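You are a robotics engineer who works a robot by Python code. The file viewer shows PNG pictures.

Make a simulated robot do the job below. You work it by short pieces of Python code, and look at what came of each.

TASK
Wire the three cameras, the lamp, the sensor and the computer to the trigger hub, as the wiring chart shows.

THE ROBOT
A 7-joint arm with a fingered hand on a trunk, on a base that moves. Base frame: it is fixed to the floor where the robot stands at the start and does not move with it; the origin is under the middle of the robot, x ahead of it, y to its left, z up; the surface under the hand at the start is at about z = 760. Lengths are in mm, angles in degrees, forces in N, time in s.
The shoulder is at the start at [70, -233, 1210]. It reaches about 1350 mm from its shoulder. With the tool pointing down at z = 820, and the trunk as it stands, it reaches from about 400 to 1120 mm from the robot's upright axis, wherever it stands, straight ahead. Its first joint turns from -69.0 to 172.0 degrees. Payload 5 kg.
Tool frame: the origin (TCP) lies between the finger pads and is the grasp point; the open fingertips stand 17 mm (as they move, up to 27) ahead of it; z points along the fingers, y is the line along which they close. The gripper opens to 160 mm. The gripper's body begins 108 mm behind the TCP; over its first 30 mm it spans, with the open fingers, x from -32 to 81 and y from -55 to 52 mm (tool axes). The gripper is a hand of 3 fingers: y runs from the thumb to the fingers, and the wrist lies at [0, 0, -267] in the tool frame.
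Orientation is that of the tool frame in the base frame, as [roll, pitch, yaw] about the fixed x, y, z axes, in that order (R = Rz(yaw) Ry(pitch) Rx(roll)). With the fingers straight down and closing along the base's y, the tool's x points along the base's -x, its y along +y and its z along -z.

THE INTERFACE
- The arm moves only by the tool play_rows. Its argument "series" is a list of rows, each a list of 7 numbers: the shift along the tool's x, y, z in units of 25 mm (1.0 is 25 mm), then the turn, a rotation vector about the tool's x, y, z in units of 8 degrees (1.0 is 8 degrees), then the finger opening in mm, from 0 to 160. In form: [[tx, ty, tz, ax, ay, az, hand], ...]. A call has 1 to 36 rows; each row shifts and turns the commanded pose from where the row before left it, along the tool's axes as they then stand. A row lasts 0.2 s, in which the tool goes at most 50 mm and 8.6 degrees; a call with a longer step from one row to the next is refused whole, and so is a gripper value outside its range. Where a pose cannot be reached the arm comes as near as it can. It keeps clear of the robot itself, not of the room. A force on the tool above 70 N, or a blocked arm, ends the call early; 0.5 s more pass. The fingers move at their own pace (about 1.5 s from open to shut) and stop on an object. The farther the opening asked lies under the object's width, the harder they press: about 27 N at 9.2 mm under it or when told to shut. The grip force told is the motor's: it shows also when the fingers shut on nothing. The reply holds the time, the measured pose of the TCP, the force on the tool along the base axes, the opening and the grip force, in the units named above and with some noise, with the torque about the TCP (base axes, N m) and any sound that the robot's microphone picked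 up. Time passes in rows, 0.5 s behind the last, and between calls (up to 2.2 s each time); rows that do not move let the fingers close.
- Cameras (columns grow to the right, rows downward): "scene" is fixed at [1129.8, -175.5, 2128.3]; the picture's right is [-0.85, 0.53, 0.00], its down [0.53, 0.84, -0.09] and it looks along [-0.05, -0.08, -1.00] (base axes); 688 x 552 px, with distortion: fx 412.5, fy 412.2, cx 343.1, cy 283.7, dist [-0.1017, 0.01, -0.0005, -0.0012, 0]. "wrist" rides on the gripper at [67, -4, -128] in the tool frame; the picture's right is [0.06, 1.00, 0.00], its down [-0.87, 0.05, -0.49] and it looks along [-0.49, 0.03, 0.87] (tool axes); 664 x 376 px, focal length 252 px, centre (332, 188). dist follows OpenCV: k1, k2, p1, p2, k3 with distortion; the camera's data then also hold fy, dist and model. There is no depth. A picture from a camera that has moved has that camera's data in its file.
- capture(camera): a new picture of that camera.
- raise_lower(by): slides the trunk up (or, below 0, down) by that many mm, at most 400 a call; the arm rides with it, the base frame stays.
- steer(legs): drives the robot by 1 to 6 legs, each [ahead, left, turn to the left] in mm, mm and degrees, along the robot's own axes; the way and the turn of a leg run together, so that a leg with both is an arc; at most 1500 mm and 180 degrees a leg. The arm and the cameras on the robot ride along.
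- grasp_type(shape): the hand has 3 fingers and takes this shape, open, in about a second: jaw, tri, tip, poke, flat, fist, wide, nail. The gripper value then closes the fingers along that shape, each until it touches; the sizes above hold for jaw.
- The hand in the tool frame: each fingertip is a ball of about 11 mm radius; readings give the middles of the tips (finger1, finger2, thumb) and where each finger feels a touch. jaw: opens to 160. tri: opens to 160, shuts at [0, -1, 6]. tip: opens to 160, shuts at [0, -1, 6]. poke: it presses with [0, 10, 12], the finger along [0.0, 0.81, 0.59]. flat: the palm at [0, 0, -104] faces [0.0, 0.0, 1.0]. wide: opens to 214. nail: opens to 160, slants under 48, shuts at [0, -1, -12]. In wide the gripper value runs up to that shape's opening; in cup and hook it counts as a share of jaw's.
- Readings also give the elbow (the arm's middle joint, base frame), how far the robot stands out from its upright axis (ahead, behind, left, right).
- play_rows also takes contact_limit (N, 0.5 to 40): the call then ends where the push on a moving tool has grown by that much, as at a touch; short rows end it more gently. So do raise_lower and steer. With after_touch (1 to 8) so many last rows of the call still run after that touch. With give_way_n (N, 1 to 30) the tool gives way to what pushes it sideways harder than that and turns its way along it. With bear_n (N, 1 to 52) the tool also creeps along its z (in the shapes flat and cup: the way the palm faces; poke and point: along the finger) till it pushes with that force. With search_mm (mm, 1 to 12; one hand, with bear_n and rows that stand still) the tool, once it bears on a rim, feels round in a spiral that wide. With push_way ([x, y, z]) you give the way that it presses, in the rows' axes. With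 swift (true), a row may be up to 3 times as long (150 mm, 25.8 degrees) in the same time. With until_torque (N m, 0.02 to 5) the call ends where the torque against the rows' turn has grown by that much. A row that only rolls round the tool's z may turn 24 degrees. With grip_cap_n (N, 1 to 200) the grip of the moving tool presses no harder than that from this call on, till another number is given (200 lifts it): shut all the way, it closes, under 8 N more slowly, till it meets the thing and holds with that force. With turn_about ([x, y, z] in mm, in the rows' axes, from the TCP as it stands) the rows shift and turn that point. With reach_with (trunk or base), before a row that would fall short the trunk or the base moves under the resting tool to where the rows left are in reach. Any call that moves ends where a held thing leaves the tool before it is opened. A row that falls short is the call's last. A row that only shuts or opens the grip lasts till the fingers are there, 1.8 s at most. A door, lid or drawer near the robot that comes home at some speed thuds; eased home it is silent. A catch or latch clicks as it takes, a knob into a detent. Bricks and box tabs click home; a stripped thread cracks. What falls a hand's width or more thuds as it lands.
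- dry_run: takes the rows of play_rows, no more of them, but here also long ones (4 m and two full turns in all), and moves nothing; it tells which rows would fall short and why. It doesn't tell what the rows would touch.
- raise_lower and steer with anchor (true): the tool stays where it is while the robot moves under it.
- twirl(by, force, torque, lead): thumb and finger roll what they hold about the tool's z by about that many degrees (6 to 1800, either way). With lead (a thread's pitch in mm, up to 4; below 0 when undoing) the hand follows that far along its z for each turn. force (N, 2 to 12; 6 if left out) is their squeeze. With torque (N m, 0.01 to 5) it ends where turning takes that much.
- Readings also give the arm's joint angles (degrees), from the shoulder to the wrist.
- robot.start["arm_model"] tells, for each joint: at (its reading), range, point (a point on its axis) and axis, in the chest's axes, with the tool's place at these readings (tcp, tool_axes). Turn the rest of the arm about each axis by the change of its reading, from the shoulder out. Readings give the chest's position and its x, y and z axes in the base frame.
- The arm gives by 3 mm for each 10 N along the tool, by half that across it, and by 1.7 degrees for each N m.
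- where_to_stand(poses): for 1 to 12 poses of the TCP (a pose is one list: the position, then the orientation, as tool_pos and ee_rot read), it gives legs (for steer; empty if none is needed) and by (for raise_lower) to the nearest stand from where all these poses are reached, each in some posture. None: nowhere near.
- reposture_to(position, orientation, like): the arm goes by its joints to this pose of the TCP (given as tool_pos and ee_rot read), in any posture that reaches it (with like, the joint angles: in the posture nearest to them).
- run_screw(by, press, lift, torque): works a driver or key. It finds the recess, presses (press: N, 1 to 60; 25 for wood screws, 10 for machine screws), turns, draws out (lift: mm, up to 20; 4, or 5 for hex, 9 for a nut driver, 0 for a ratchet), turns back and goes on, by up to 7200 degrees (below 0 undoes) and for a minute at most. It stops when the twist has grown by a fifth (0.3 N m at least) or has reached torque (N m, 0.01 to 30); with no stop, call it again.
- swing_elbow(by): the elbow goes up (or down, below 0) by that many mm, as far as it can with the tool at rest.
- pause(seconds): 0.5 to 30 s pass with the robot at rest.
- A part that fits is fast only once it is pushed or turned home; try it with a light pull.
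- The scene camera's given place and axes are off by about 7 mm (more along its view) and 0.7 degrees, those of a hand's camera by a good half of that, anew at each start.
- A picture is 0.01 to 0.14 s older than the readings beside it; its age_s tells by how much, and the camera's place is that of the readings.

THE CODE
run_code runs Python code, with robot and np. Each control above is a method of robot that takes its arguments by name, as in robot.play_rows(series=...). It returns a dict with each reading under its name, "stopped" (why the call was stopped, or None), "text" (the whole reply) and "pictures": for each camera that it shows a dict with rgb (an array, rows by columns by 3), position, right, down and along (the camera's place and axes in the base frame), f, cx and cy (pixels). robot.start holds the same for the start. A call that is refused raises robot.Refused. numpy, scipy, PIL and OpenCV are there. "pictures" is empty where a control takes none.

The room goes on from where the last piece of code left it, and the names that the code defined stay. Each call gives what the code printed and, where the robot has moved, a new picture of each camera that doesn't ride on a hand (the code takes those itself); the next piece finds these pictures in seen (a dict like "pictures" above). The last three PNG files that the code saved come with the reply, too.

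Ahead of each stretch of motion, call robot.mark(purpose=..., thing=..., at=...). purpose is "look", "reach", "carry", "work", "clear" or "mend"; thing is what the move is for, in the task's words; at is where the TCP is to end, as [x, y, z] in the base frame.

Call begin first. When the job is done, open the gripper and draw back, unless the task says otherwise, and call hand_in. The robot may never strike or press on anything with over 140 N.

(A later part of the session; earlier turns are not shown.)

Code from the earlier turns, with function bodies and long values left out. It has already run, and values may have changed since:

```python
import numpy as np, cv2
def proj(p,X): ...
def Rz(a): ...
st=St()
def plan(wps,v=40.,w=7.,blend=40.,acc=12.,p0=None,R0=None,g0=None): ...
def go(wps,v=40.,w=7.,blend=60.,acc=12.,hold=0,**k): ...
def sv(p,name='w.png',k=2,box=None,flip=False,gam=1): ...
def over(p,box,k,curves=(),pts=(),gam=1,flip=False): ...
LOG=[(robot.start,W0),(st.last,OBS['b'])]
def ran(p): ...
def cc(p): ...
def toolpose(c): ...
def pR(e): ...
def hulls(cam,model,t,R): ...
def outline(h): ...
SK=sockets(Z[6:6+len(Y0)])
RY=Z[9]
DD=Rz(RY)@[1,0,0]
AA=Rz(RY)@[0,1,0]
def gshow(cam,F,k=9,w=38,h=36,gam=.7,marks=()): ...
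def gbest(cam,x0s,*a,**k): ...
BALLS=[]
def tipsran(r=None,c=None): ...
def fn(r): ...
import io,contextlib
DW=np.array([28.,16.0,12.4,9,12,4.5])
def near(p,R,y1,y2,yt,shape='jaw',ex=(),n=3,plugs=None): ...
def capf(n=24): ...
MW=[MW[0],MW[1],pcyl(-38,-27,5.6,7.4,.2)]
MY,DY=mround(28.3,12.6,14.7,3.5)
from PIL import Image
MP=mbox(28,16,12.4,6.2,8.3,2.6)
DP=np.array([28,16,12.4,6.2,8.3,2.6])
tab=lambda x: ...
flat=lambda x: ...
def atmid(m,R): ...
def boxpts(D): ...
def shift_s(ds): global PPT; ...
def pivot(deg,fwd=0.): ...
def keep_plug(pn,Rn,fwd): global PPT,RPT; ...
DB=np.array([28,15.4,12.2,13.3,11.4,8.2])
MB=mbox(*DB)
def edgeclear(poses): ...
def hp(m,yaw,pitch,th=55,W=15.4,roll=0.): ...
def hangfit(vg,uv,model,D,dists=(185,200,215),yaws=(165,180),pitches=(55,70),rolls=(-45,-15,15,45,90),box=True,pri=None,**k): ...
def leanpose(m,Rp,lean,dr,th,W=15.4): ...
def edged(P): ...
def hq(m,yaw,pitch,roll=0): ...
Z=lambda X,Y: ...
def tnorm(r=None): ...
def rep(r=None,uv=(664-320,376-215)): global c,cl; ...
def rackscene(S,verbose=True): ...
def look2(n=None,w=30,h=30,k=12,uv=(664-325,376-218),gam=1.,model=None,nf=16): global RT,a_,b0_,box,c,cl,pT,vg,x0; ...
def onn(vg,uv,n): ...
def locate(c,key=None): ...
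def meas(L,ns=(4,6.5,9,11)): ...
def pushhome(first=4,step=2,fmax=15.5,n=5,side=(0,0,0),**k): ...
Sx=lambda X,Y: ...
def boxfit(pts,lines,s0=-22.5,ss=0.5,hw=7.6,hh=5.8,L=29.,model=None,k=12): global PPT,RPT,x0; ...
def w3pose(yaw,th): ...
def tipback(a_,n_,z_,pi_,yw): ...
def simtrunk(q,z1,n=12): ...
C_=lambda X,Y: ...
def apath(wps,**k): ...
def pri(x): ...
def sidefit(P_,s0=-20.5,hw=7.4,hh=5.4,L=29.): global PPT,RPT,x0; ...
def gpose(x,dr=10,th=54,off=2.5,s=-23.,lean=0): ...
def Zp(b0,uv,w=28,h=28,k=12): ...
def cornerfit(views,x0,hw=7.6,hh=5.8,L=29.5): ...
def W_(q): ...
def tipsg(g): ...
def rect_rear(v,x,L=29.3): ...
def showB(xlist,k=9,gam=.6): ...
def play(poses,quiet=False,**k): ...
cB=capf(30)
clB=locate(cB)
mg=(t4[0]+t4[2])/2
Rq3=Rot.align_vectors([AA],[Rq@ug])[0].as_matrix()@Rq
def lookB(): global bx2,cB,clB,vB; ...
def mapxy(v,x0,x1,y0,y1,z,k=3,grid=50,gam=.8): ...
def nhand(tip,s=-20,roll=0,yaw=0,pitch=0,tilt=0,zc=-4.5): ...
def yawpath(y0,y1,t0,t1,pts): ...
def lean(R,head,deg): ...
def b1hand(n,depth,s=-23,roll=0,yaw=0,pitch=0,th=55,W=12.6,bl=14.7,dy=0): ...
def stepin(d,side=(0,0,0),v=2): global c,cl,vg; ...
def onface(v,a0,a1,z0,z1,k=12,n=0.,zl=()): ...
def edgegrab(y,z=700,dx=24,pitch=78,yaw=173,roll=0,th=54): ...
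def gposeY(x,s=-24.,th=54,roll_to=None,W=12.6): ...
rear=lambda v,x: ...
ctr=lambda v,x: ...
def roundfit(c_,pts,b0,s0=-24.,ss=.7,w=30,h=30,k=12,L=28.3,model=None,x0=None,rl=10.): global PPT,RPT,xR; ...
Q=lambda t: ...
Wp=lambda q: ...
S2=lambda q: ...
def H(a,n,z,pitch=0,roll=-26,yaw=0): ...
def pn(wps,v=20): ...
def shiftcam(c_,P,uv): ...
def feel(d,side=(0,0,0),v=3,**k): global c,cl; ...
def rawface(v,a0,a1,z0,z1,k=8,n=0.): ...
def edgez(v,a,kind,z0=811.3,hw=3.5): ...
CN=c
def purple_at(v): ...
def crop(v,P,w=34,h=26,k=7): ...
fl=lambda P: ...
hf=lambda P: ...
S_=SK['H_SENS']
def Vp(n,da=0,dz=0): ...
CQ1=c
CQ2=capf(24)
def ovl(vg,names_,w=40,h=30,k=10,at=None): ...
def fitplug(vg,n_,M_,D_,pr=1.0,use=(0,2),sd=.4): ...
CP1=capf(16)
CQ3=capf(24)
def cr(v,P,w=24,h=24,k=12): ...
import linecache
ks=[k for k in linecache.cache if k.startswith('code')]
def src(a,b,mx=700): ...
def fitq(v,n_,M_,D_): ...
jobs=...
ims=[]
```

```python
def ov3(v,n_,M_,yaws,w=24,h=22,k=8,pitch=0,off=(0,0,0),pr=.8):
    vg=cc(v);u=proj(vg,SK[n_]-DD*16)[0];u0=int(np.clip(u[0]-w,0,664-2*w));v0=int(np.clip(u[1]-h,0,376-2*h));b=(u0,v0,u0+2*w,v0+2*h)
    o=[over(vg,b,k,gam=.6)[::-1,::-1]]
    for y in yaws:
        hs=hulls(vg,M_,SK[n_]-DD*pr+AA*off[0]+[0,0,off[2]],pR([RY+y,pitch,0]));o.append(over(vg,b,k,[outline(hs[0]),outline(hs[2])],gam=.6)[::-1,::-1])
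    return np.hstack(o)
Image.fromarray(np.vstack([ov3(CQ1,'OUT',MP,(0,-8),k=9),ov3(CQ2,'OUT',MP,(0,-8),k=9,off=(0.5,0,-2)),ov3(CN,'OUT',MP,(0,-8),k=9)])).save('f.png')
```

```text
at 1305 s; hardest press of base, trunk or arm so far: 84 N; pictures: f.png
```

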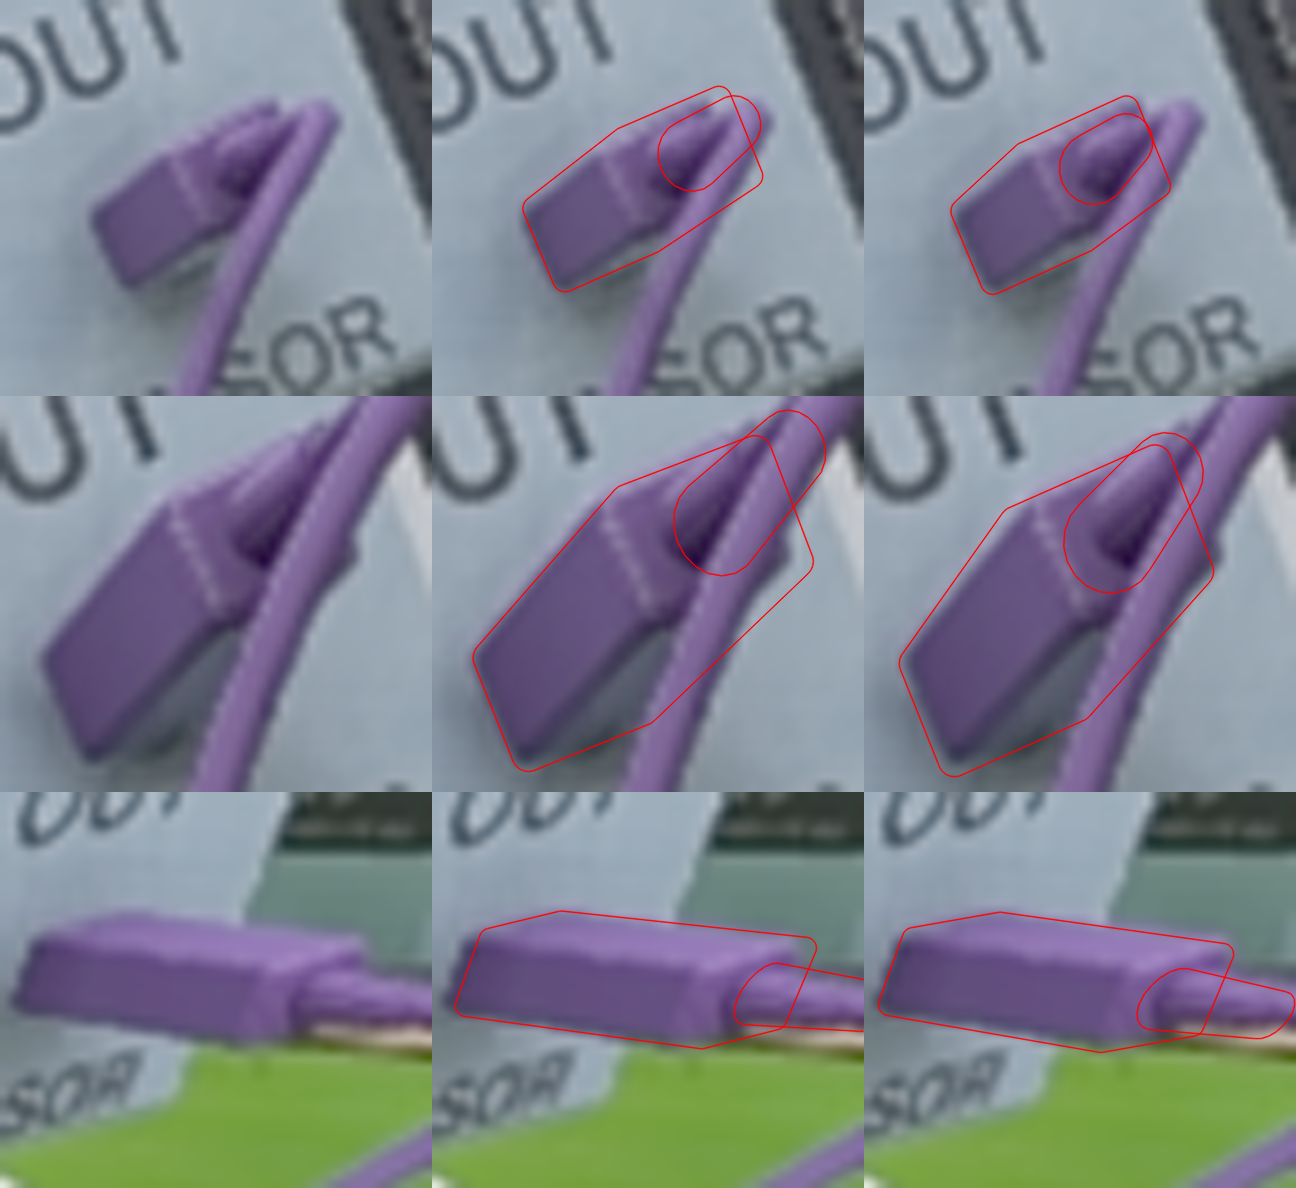

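```python
print(ran(np.array(cB['position'])),ran(np.array(clB['position'])),ran(np.array(CP1['position'])))
Image.fromarray(np.vstack([ov3(clB,'H_D3',MW,(0,-4),k=9,pr=0.3),ov3(CP1,'H_SENS',MP,(0,-4),k=9,off=(1.0,0,-2),pr=0),ov3(CQ3,'H_SENS',MP,(-4,-9),k=9,off=(0,0,-1.2))])).save('f.png')
print([(i,LOG[i][0]['time_s'],LOG[i][0]['finger_force']) for i in range(92,104)])
```

```text
[-60.67 174.28 840.9 ] [-60.37 174.13 840.7 ] [-97.93 171.03 840.9 ]
[(92, 532.7, 10.3), (93, 532.7, 10.3), (94, 536.4, 9.9), (95, 568.4, 0.1), (96, 572.8, 0.0), (97, 574.8, 0.0), (98, 576.1, 9.6), (99, 580.7, 10.4), (100, 582.6, 10.3), (101, 597.5, 0.1), (102, 605.0, 10.0), (103, 606.2, 9.5)]
at 1305 s; hardest press of base, trunk or arm so far: 84 N; pictures: f.png
```

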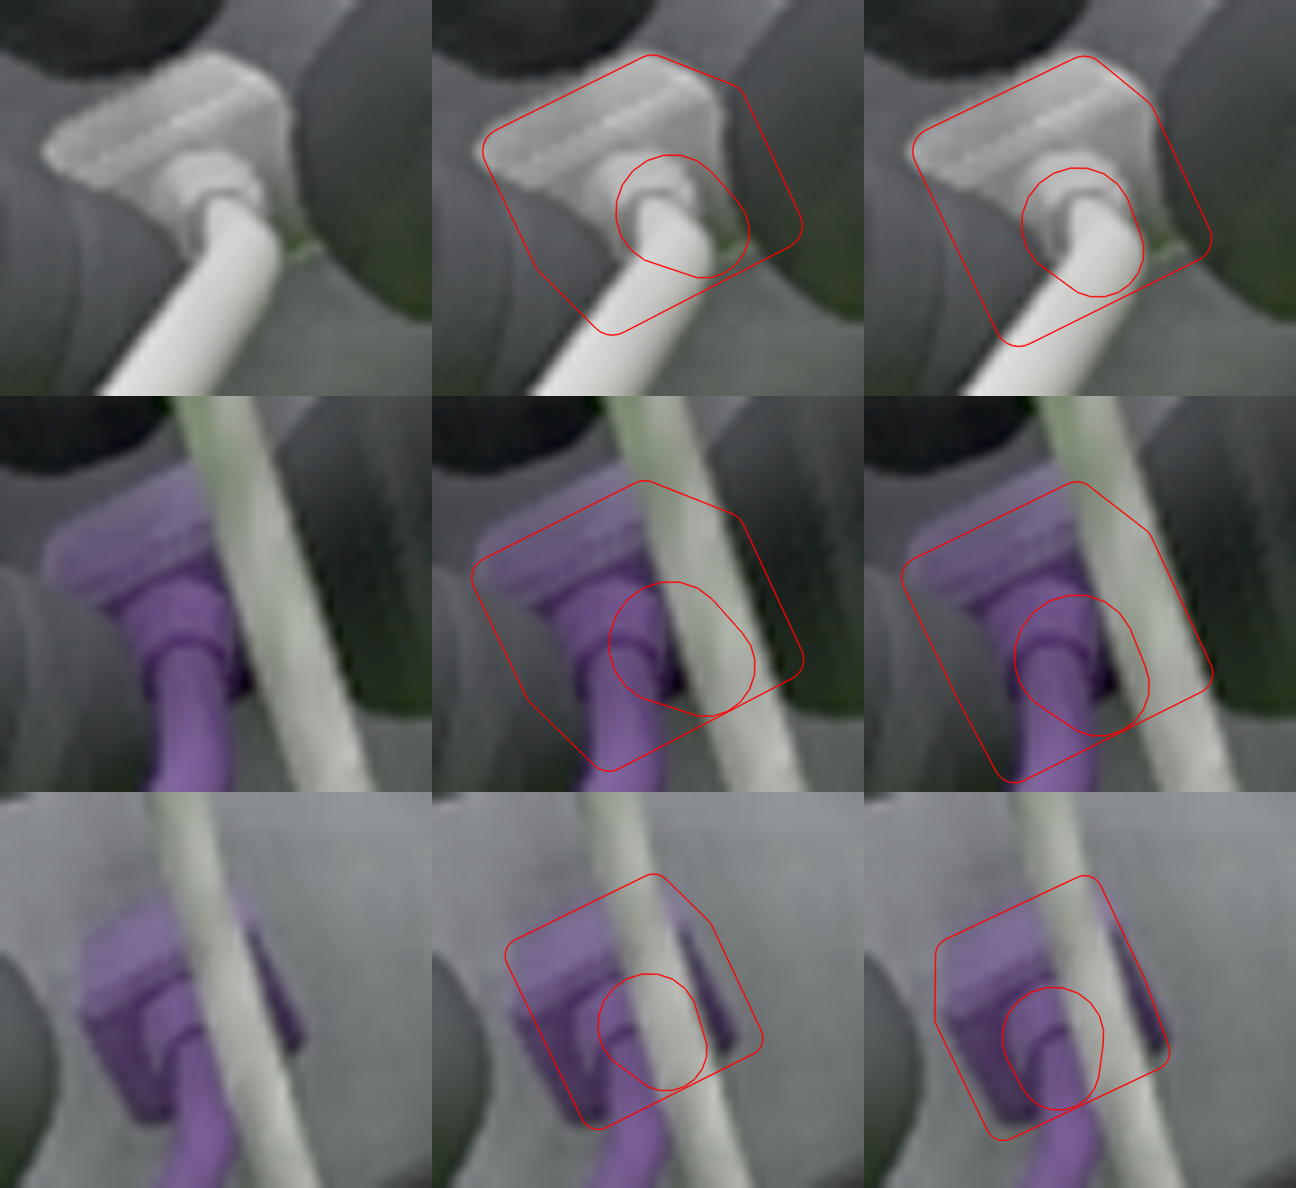

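```python
def fitq(v,n_,M_,D_,box=True):
    vg=cc(v);BALLS.clear();BALLS.append((np.array([0,0,-1000.]),1.))
    x0=np.r_[SK[n_]-DD*1,RY,0,0]
    pri=lambda x:[(ran(x[:3])[1]-.5)/1.,(x[3]-RY)/10,x[4]/10,x[5]/(2 if box else .01)]
    with contextlib.redirect_stdout(io.StringIO()):
        F=gbest(vg,[x0+np.r_[d,y,0,0] for d in ([0,0,0],[0,0,-2],AA*1.5,-AA*1.5) for y in (0,-5)],M_,D_,pri,box=box,use=(0,2),rngs=(4,3,2,1.5,1.2))
    return vg,F
jobs=[('B_DATA',MW,DW,True,['CS1','CV','CV1']),('C_TRIG',MY,DY,False,['CS1','CN']),('C_DATA',MW,DW,True,['CN','CQ1']),('A_DATA',MW,DW,True,['CQ1','CV1']),('H_T1',MY,DY,False,['CN','CQ1']),('H_T3',MY,DY,False,['CN','CQ1','CV1']),('H_T2',MY,DY,False,['CQ1','CV1'])]
ims=[]
for n_,M_,D_,bx,L in jobs:
    for nm in L:
        try:
            vg,F=fitq(globals()[nm],n_,M_,D_,bx);x=F['x'];print(n_,nm,'sc %.0f'%F['sc'],(ran(x[:3])-ran(SK[n_])).round(1),(x[3:]-[RY,0,0]).round(1),F['sd'][3:5])
            ims.append(gshow(vg,F,w=32,h=32,k=3))
        except Exception as e: print(n_,nm,'fail');ims.append(np.zeros((192,384,3),np.uint8))
Image.fromarray(np.vstack([np.hstack(ims[i:i+4]) for i in range(0,16,4)])).save('f.png')
```

```text
B_DATA CS1 sc 81 [-1.  -0.3  0.1] [-0.6 -1.   0.6] [0.24 0.59]
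B_DATA CV sc 15 [12.3  0.7  7.3] [11.9 -4.9 -0.9] [1.04 0.86]
B_DATA CV1 sc 4 [5.5 0.5 2. ] [-4.  -0.5 -0.3] [3.19 3.04]
C_TRIG CS1 sc 62 [-1.5 -1.8 -1.2] [-0.6 -2.4 -0. ] [0.46 1.32]
C_TRIG CN sc 60 [-2.7 -0.3 -0.7] [-0.1 -0.2 -0. ] [2.11 0.9 ]
C_DATA CN sc 59 [-1.2  0.1 -0.4] [-4.6  1.5 -3.7] [1.02 0.43]
C_DATA CQ1 sc 29 [-0.1  0.5 -0.1] [-2.8  0.3 -1.2] [0.56 0.47]
A_DATA CQ1 sc 99 [ 1.4  1.2 -0. ] [ 5.4 -1.6 -1.9] [0.53 0.17]
A_DATA CV1 sc 30 [-0.6  0.2 -0. ] [-2.9 -1.8 -0.3] [0.51 0.69]
H_T1 CN sc 46 [-2.3 -0.5 -0.6] [-1.5 -0.1  0. ] [0.68 1.64]
H_T1 CQ1 sc 79 [ 0.5 -1.3 -0.3] [-0.5  1.1 -0. ] [0.67 0.27]
H_T3 CN sc 43 [-1.   1.   0.5] [ 1.1  0.5 -0. ] [1.26 1.72]
H_T3 CQ1 sc 61 [-0.2 -0.3 -0.3] [ 0.4  0.1 -0. ] [0.66 0.38]
H_T3 CV1 sc 35 [-0.5  0.2 -0.5] [-0.6  1.2 -0. ] [1.18 2.01]
H_T2 CQ1 sc 70 [-0.2 -0.5 -0.1] [ 1.7 -0.1  0. ] [0.64 0.31]
H_T2 CV1 sc 34 [-0.2  0.2 -0.2] [-0.6  1.9  0. ] [0.92 2.58]
at 1305 s; hardest press of base, trunk or arm so far: 84 N; pictures: f.png
```

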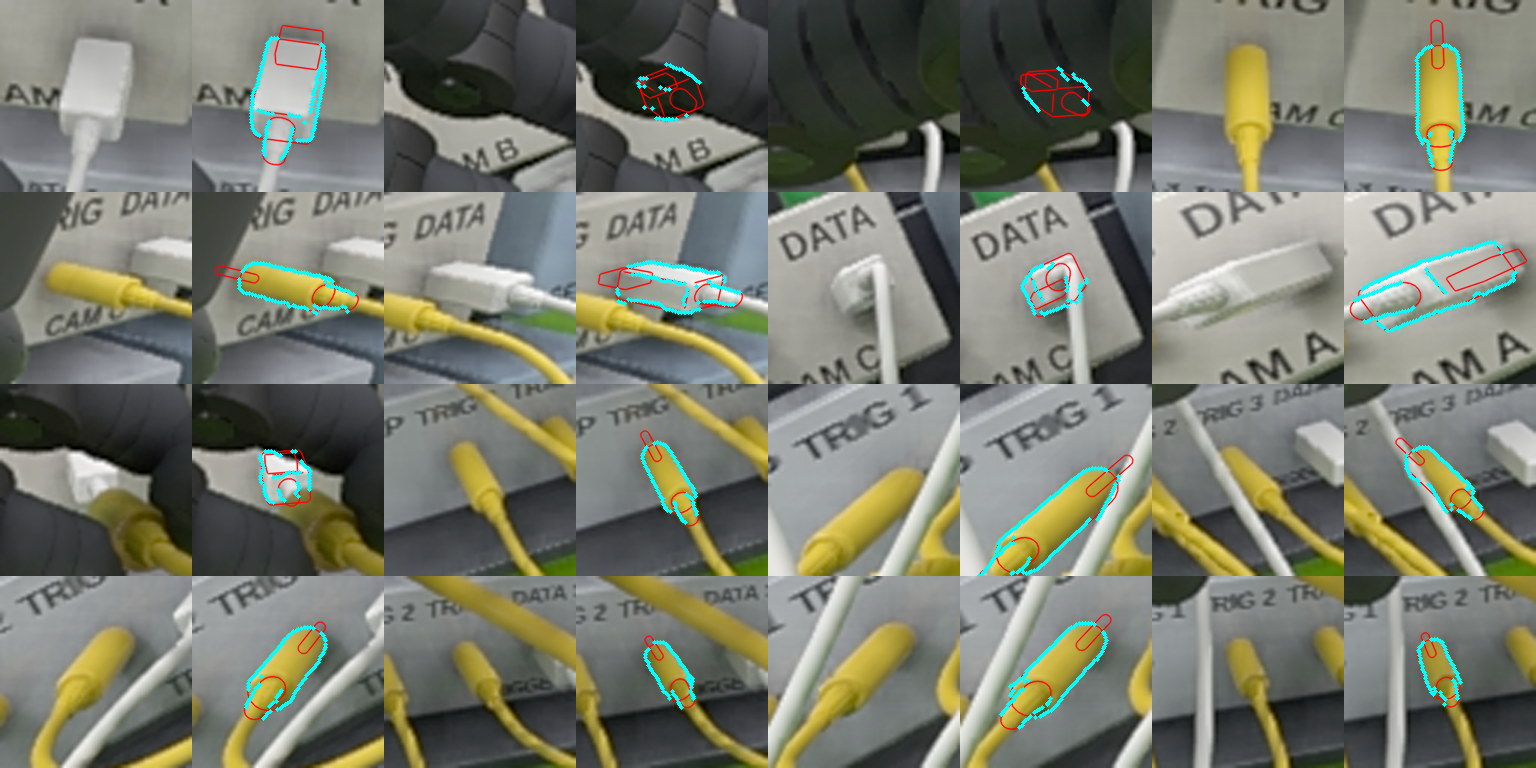

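```python
T=tipsran(c=CQ3)-ran(S_);m_=(T[0]+T[2])/2;print(T.round(1),m_)
pT,RT=toolpose(CQ3);mq=ran(pT+RT@mg)-ran(S_);print('V mid now',mq)
def rel(t,now): d=np.array(t)-now;return st.p+AA*d[0]-DD*d[1]+[0,0,d[2]]
pa=rel([5,44,-.8],mq);pb=rel([4.8,38.5,-.8],mq)
robot.mark(purpose='mend',thing='purple plug in HUB SENSOR: square it and press it home',at=(pb+DD*8).round().tolist())
ps=plan([(pa,Rq3,16),(pb,Rq3,9)],v=6,acc=6,blend=2)
r=play(ps+[(pb,Rq3,5.)]*3,quiet=True);print(fn(r),r['fingertips'],tnorm(r),r['finger_force'],r['stopped'])
c=capf(16);sv(c,'w.png',2,flip=True);print(tipsran(c=c)-ran(S_))
Image.fromarray(ov3(c,'H_SENS',MP,(0,-8),k=9,off=(0.5,0,-1.5))).save('f.png')
```

```text
[[ 24.2  58.   12.9]
 [  8.8  43.1  33.7]
 [-22.   63.1   1.5]] [ 1.1  60.55  7.21]
V mid now [ 1.66 61.1   7.44]
[0.12 1.   0.85] [[14.9, 14.1, 6.9], [-15.0, 14.9, 7.6], [0.1, -15.4, 5.2]] [None, None, None] 0.1 None
[[ 21.38  36.97  -1.12]
 [  6.45  21.56  19.73]
 [-11.54  38.48  -3.55]]
at 1308 s; hardest press of base, trunk or arm so far: 84 N; pictures: scene, w.png, f.png
```

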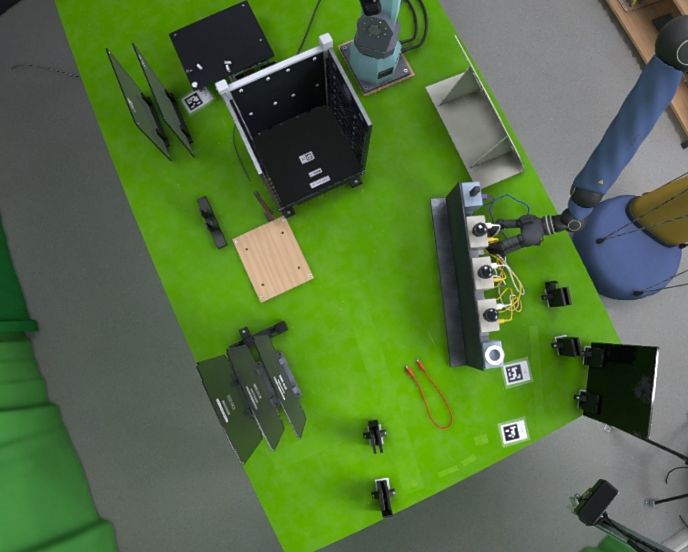

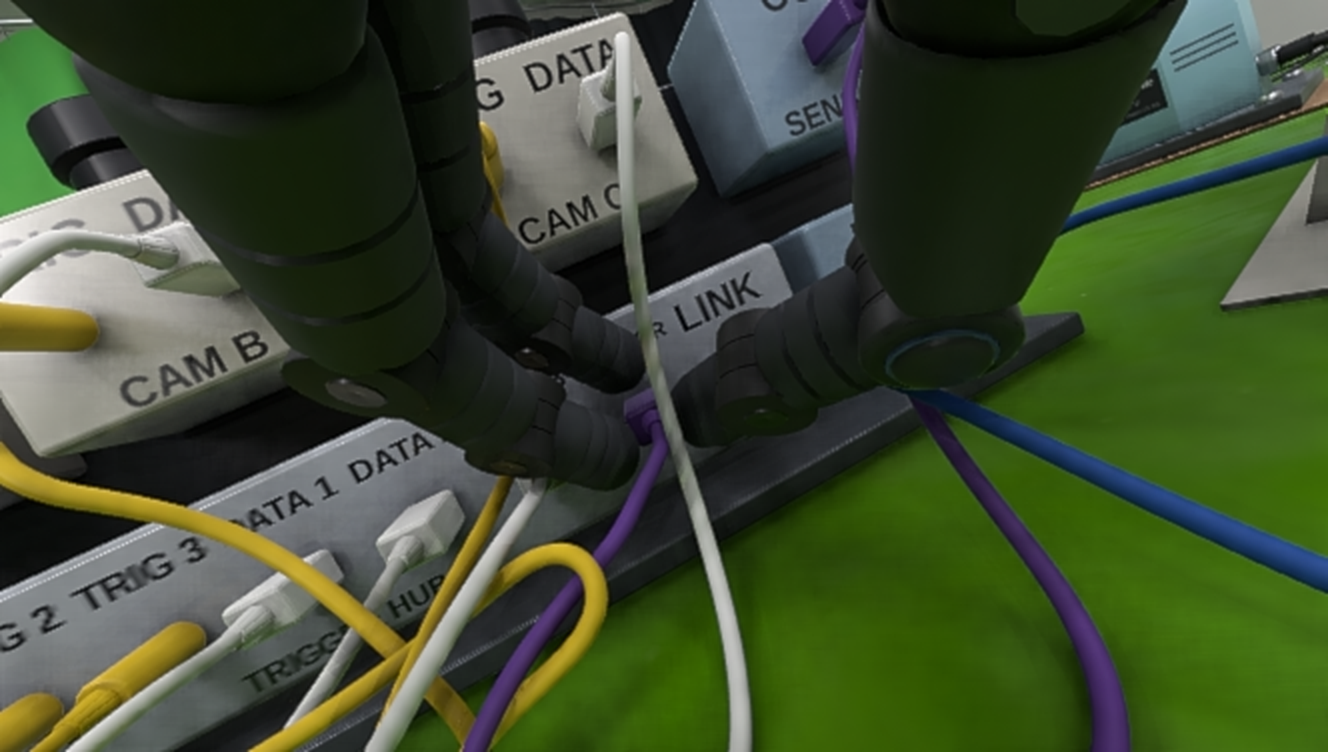

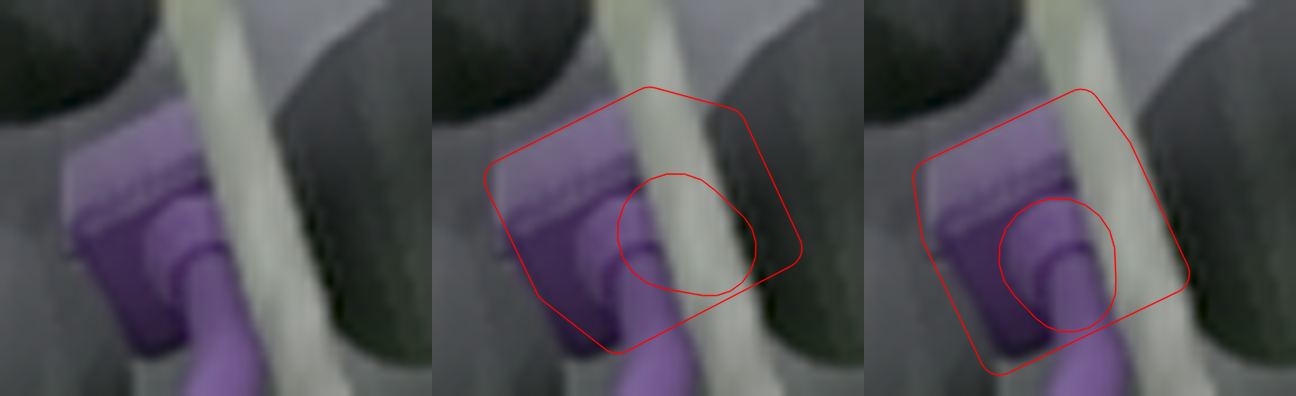

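```python
def vstep(dn,da=0,dz=0,yaws=(0,-4),off=(0,0,-1.5)):
    global c
    r=go([(st.p+DD*dn+AA*da+[0,0,dz],None,None)],v=2,acc=2,hold=2,quiet=True)
    c=capf(16);T=tipsran(c=c)-ran(S_)
    print('t',r['time_s'],'F',fn(r).round(1),'gf',r['finger_force'],'mid',((T[0]+T[2])/2).round(1),r['fingertips'],tnorm(r),r.get('heard'),r['stopped'])
    Image.fromarray(ov3(c,'H_SENS',MP,yaws,k=9,off=off,pr=.4)).save('f.png');return r
r=vstep(2.0,-5.0,0.6)
```

```text
t 1309.1 F [1.2 0.8 0.5] gf 0.1 mid [ 0.4 36.  -0.4] [[14.5, 14.1, 6.2], [-15.3, 12.8, 7.7], [0.9, -13.9, 5.4]] [[-9.2, 0.1, -1.1], None, None] None None
at 1309 s; hardest press of base, trunk or arm so far: 84 N; pictures: scene, f.png
```

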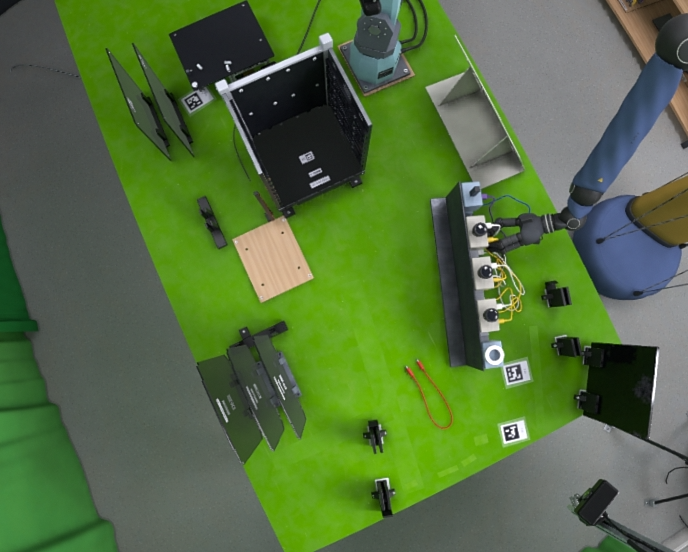

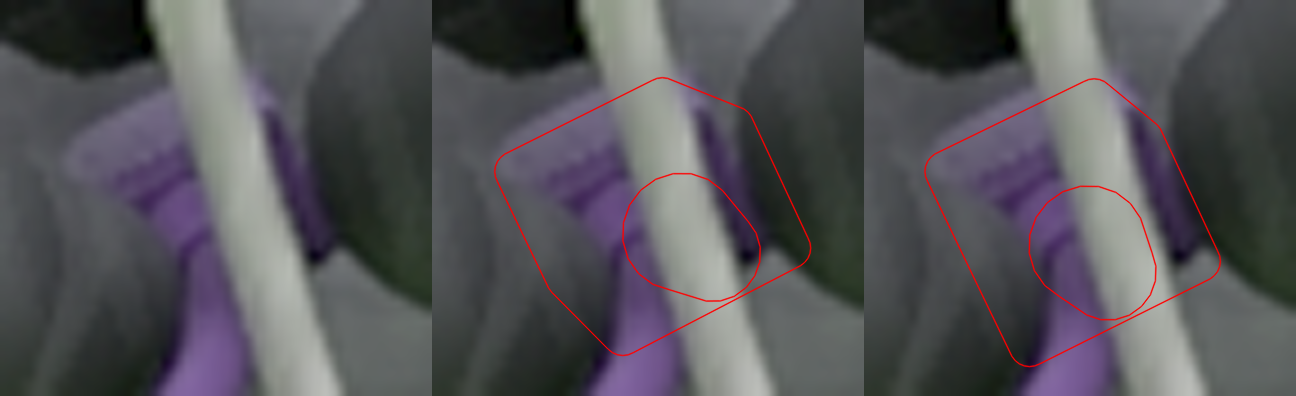

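```python
r=vstep(0.5,-2.5,0,yaws=(0,-4),off=(0,0,-1.0))
```

```text
t 1310.4 F [2.5 1.8 0.4] gf 0.0 mid [-1.6 36.1 -0.3] [[15.1, 13.4, 5.0], [-15.3, 13.4, 5.9], [-0.1, -14.8, 3.7]] [[-8.3, -1.9, -1.7], None, None] None None
at 1310 s; hardest press of base, trunk or arm so far: 84 N; pictures: scene, f.png
```

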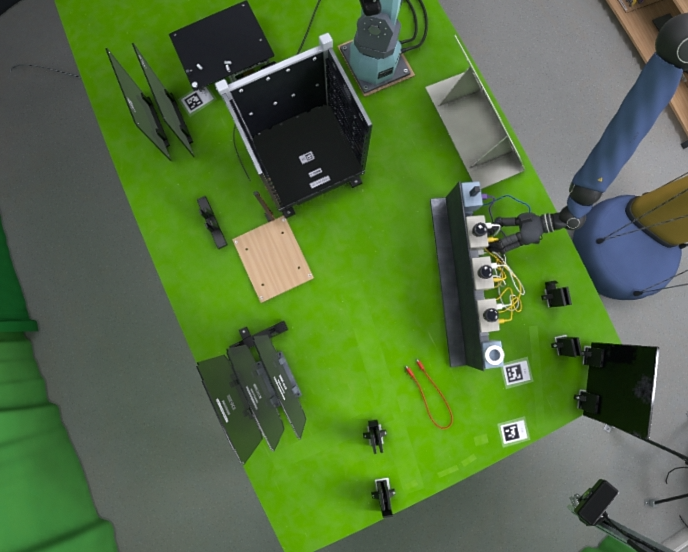

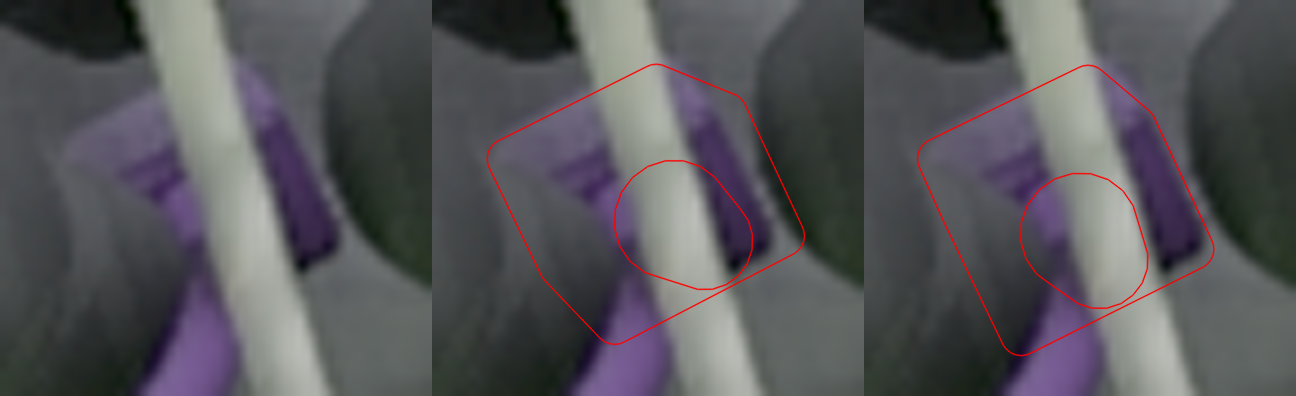

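```python
cS1=c
r=vstep(-1.0,5.5,0,yaws=(-4,-8),off=(0,0,-1.2));cS2=c
```

```text
t 1311.9 F [0.1 0.2 0.2] gf 0.1 mid [ 2.4 36.  -1.7] [[15.2, 12.5, 6.0], [-15.3, 13.4, 5.9], [0.0, -15.2, 5.0]] [None, None, None] None None
at 1312 s; hardest press of base, trunk or arm so far: 84 N; pictures: scene, f.png
```

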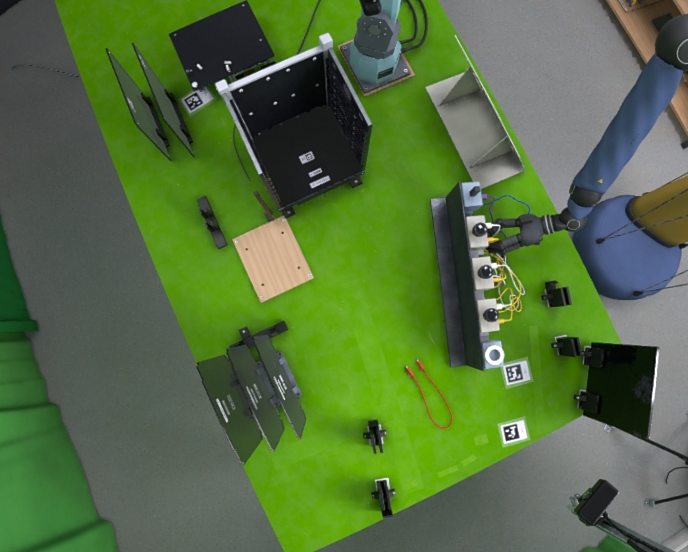

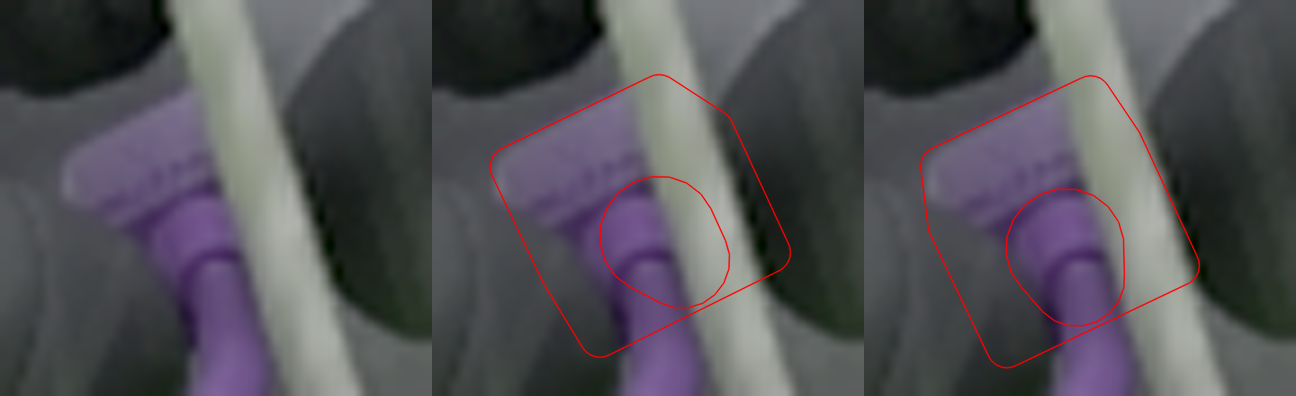

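```python
t_=np.array(st.last['fingertips'])
for a_,n_ in ((-2,36),(-4,36),(-5.5,36),(-5.5,33),(-3,32)):
    for yw in (0,8):
        R_=Rz(yw)@Rq3;p_=S_+AA*a_-DD*n_-R_@((t_[0]+t_[2])/2);print(a_,n_,yw,near(p_,R_,*t_[:,1],shape='jaw',n=3))
```

```text
-2 36 0 [(-0.4, 'H_SENS', 'f1nail'), (3.4, 'H_LINK', 'th0.5'), (5.5, 'H_D3', 'f10.5')]
-2 36 8 [(-0.1, 'H_SENS', 'th0.0'), (0.7, 'H_LINK', 'th0.5'), (7.9, 'H_D3', 'f10.5')]
-4 36 0 [(-1.9, 'H_SENS', 'f1nail'), (1.8, 'H_LINK', 'th0.5'), (6.8, 'H_D3', 'f10.5')]
-4 36 8 [(-1.7, 'H_SENS', 'f10.0'), (-1.0, 'H_LINK', 'th0.5'), (9.6, 'H_D3', 'f10.5')]
-5.5 36 0 [(-3.1, 'H_SENS', 'f10.0'), (0.7, 'H_LINK', 'th0.5'), (7.8, 'H_D3', 'f10.5')]
-5.5 36 8 [(-3.2, 'H_SENS', 'f10.0'), (-2.3, 'H_LINK', 'th0.5'), (10.6, 'hub', 'f2nail')]
-5.5 33 0 [(-4.5, 'H_SENS', 'f10.0'), (-1.1, 'H_LINK', 'th0.5'), (6.0, 'H_D3', 'f10.5')]
-5.5 33 8 [(-3.6, 'H_LINK', 'th0.5'), (-3.2, 'H_SENS', 'f10.0'), (7.6, 'hub', 'f2nail')]
-3 32 0 [(-3.7, 'H_SENS', 'f10.0'), (0.6, 'H_LINK', 'th0.5'), (3.5, 'H_D3', 'f10.5')]
-3 32 8 [(-2.7, 'H_LINK', 'th0.75'), (-2.2, 'H_SENS', 'f10.0'), (6.2, 'H_D3', 'f10.5')]
at 1312 s; hardest press of base, trunk or arm so far: 84 N; pictures: none, as the robot has not moved
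```

```python
r=vstep(1.0,-8.0,0.6,yaws=(0,-4),off=(0,0,-1.0));cS3=c
```

```text
t 1313.4 F [ 3.4  1.8 -0. ] gf 0.1 mid [-1.3 35.7 -0.1] [[15.0, 14.8, 5.8], [-15.3, 13.4, 5.9], [0.3, -13.8, 4.7]] [[-7.4, -6.9, -0.3], None, None] None None
at 1313 s; hardest press of base, trunk or arm so far: 84 N; pictures: scene, f.png
```

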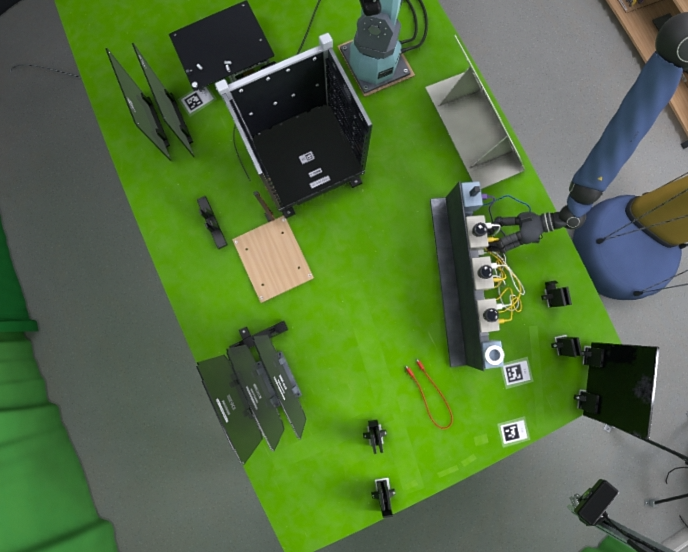

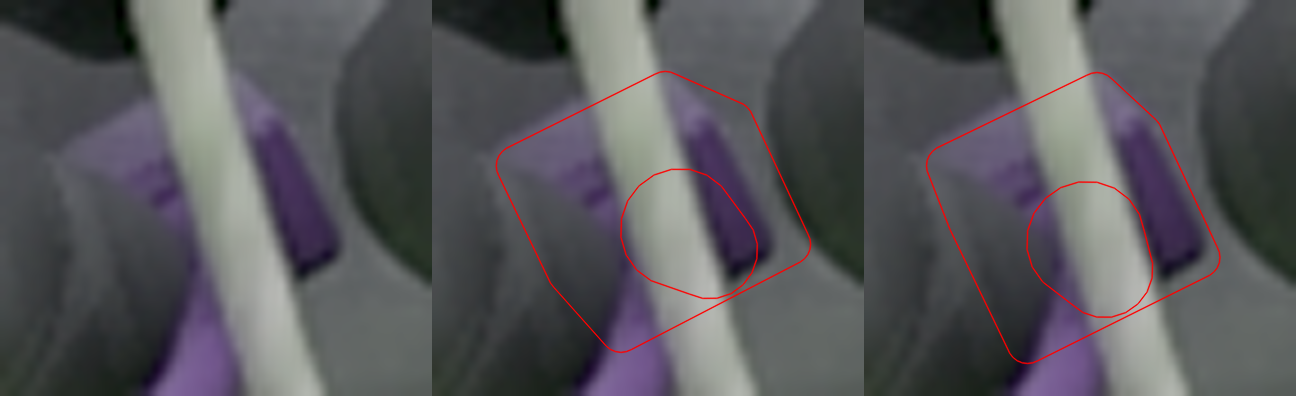

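```python
r=vstep(0.3,-3.2,0,yaws=(0,-4),off=(0,0,-1.0));cS4=c;sv(c,'w.png',2,flip=True)
```

```text
t 1314.3 F [2.8 2.  0.5] gf 0.1 mid [-7.3 35.3 -0.5] [[15.3, 12.2, 6.2], [-15.3, 13.4, 5.9], [0.3, -13.8, 4.7]] [[-5.7, -10.0, -1.4], None, None] None None
at 1314 s; hardest press of base, trunk or arm so far: 84 N; pictures: scene, f.png, w.png
```

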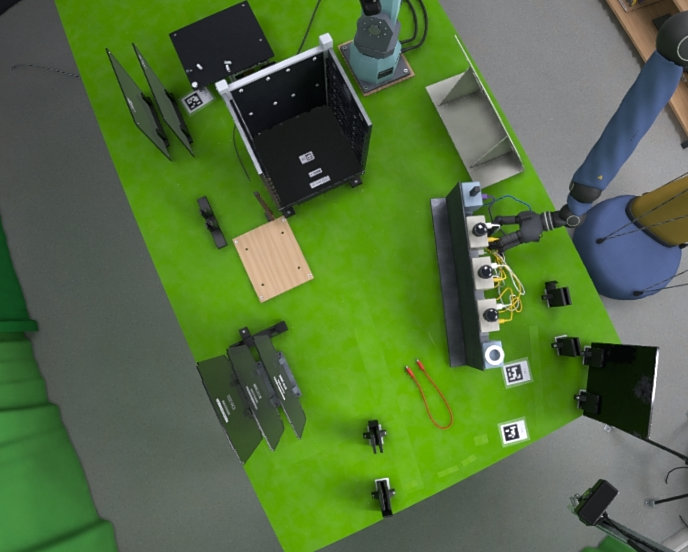

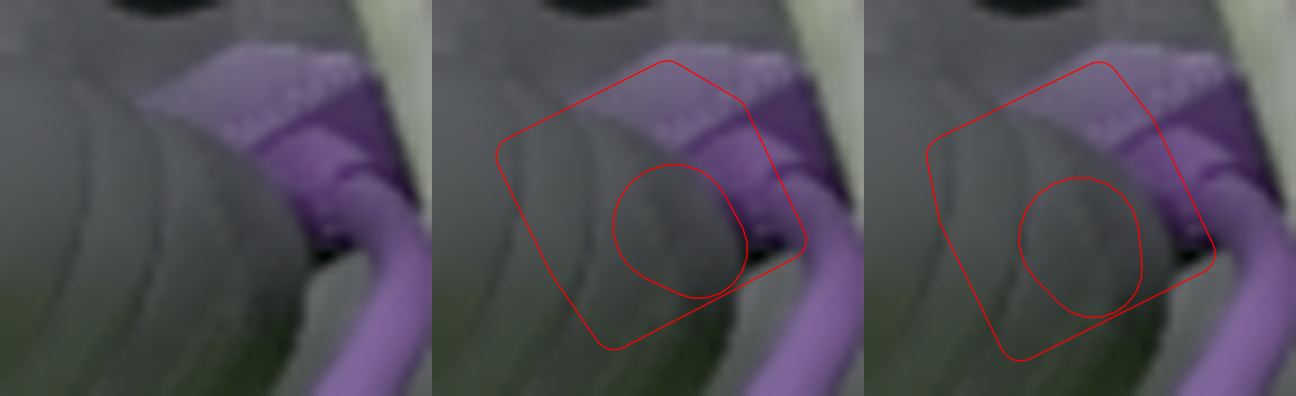

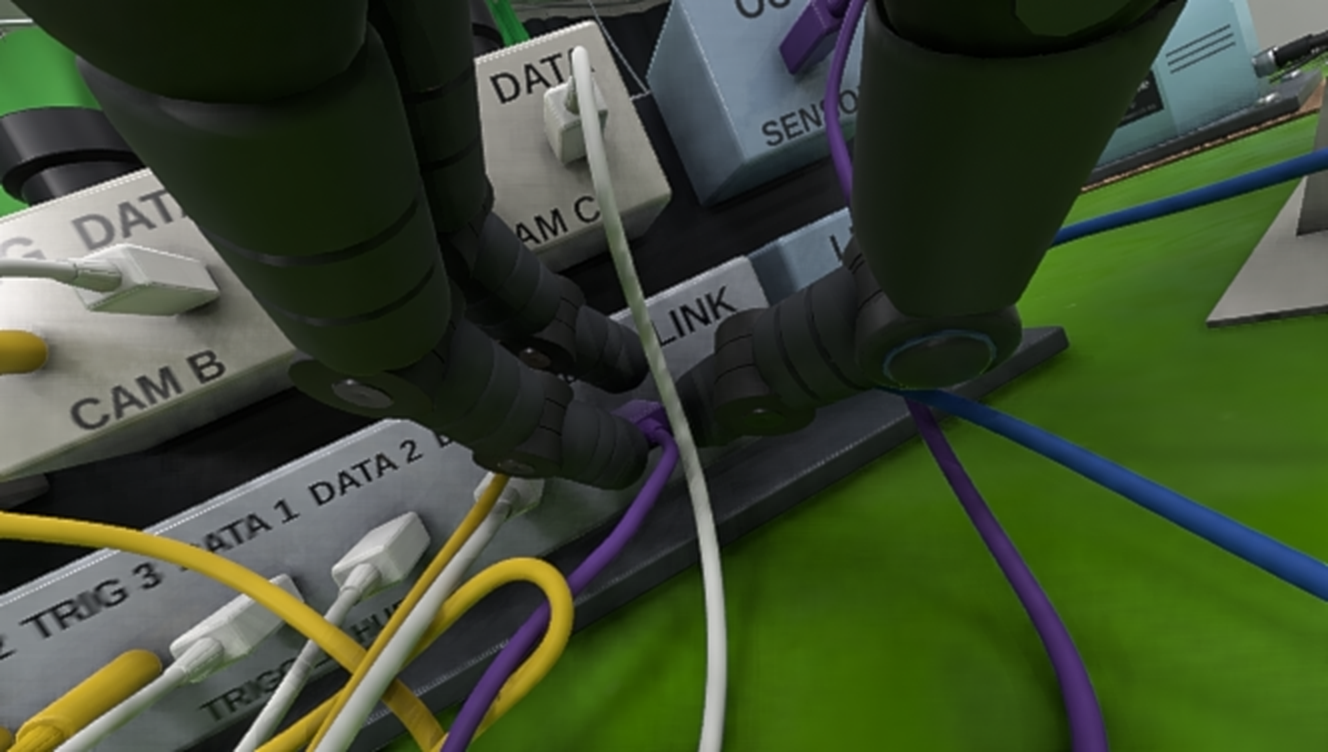

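```python
def capf(n=24):
    rs=[robot.capture(camera='wrist') for _ in range(n)]
    for r_ in rs:
        if r_.get('heard'): print('HEARD at capture',r_.get('time_s'),r_['heard'])
    ps=[r_['pictures']['wrist'] for r_ in rs]
    p=dict(ps[-1]);p['rgbf']=np.mean([x['rgb'] for x in ps],0);p['rgb']=p['rgbf'].round().astype(np.uint8)
    for k in('position','right','down','along'):p[k]=np.mean([x[k] for x in ps],0)
    return p
print(robot.capture(camera='wrist')['text'][:300])
r=vstep(0.5,4.5,0,yaws=(0,8),off=(0,0,-1.0));cS5=c
```

```text
taken
t 1315.8 F [ 0.8  2.7 -0.1] gf 0.1 mid [-4.9 34.6 -0.4] [[14.9, 13.2, 5.7], [-15.3, 13.4, 5.9], [-0.4, -15.4, 5.4]] [[-6.4, -8.0, -0.3], None, None] None None
at 1316 s; hardest press of base, trunk or arm so far: 84 N; pictures: scene, f.png
```

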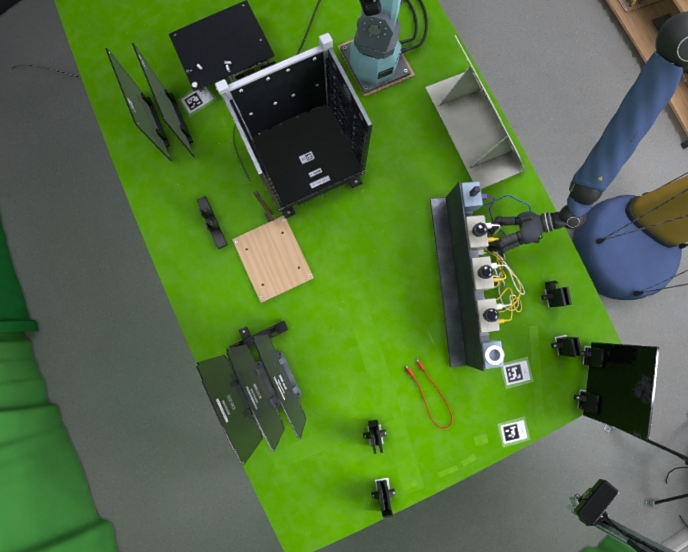

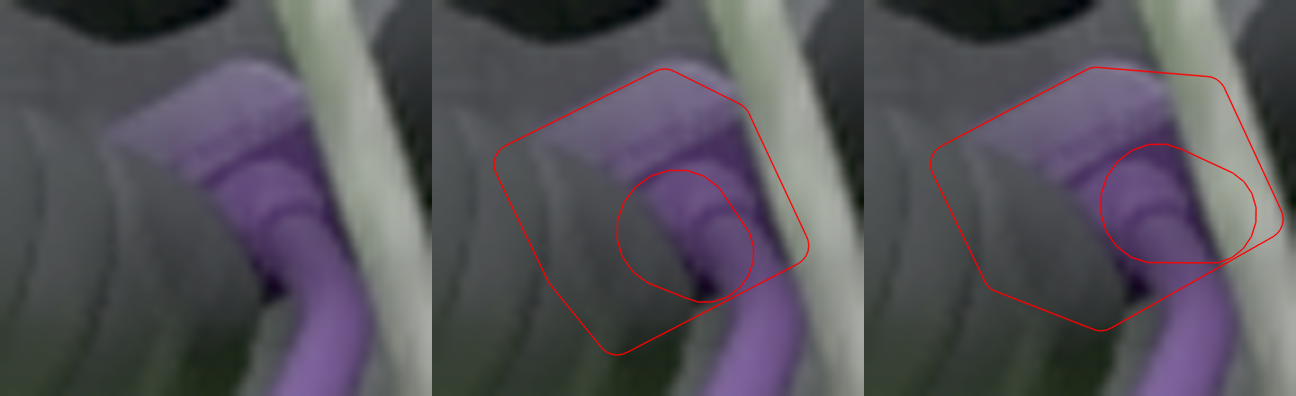

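```python
r=vstep(4.0,1.6,0,yaws=(0,4),off=(0,0,-1.0));cS6=c
```

```text
t 1317.3 F [2.2 7.7 0.2] gf 0.0 mid [-1.9 33.8 -1.1] [[15.4, 11.9, 5.8], [-14.7, 14.0, 6.5], [0.1, -14.1, 5.2]] [[-4.7, -8.0, -0.4], None, None] None None
at 1317 s; hardest press of base, trunk or arm so far: 84 N; pictures: scene, f.png
```

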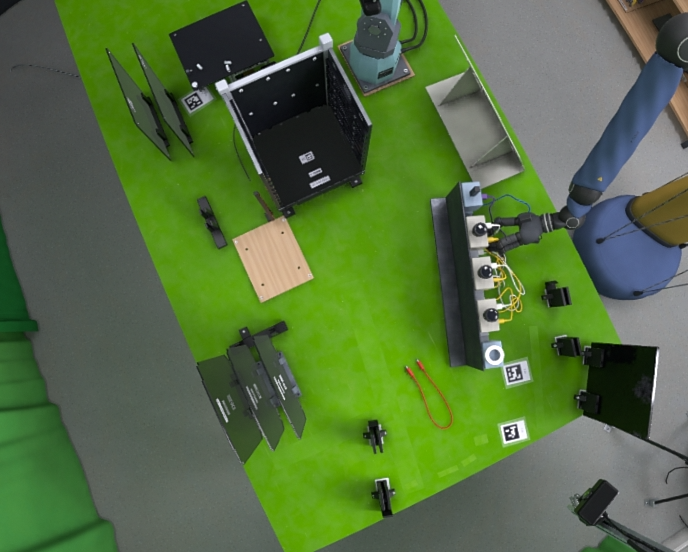

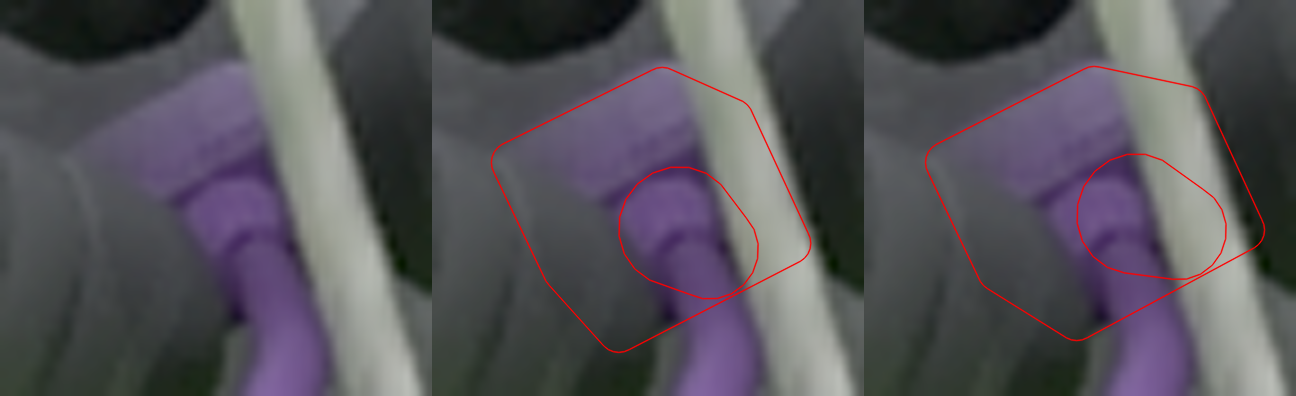

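```python
r=vstep(2.2,-0.3,0.3,yaws=(0,-4),off=(0,0,-1.0))
if not r.get('heard') and fn(r)[1]<12: r=vstep(2.0,-0.3,0,yaws=(0,-4),off=(0,0,-1.0))
cS7=c
```

```text
t 1318.2 F [2.9 9.5 0.2] gf 0.0 mid [-2.2 31.3  0.4] [[15.1, 12.1, 6.1], [-14.7, 11.9, 5.9], [0.1, -14.1, 5.2]] [[-4.2, -7.1, -0.2], None, None] None None
t 1319.2 F [ 3.6 12.3  1.2] gf 0.0 mid [-2.3 32.7 -1.3] [[15.1, 12.1, 6.1], [-15.1, 12.7, 5.9], [0.4, -15.3, 5.5]] [[-4.5, -6.1, 0.7], None, [10.6, -5.2, 0.1]] None None
at 1319 s; hardest press of base, trunk or arm so far: 84 N; pictures: scene, f.png
```

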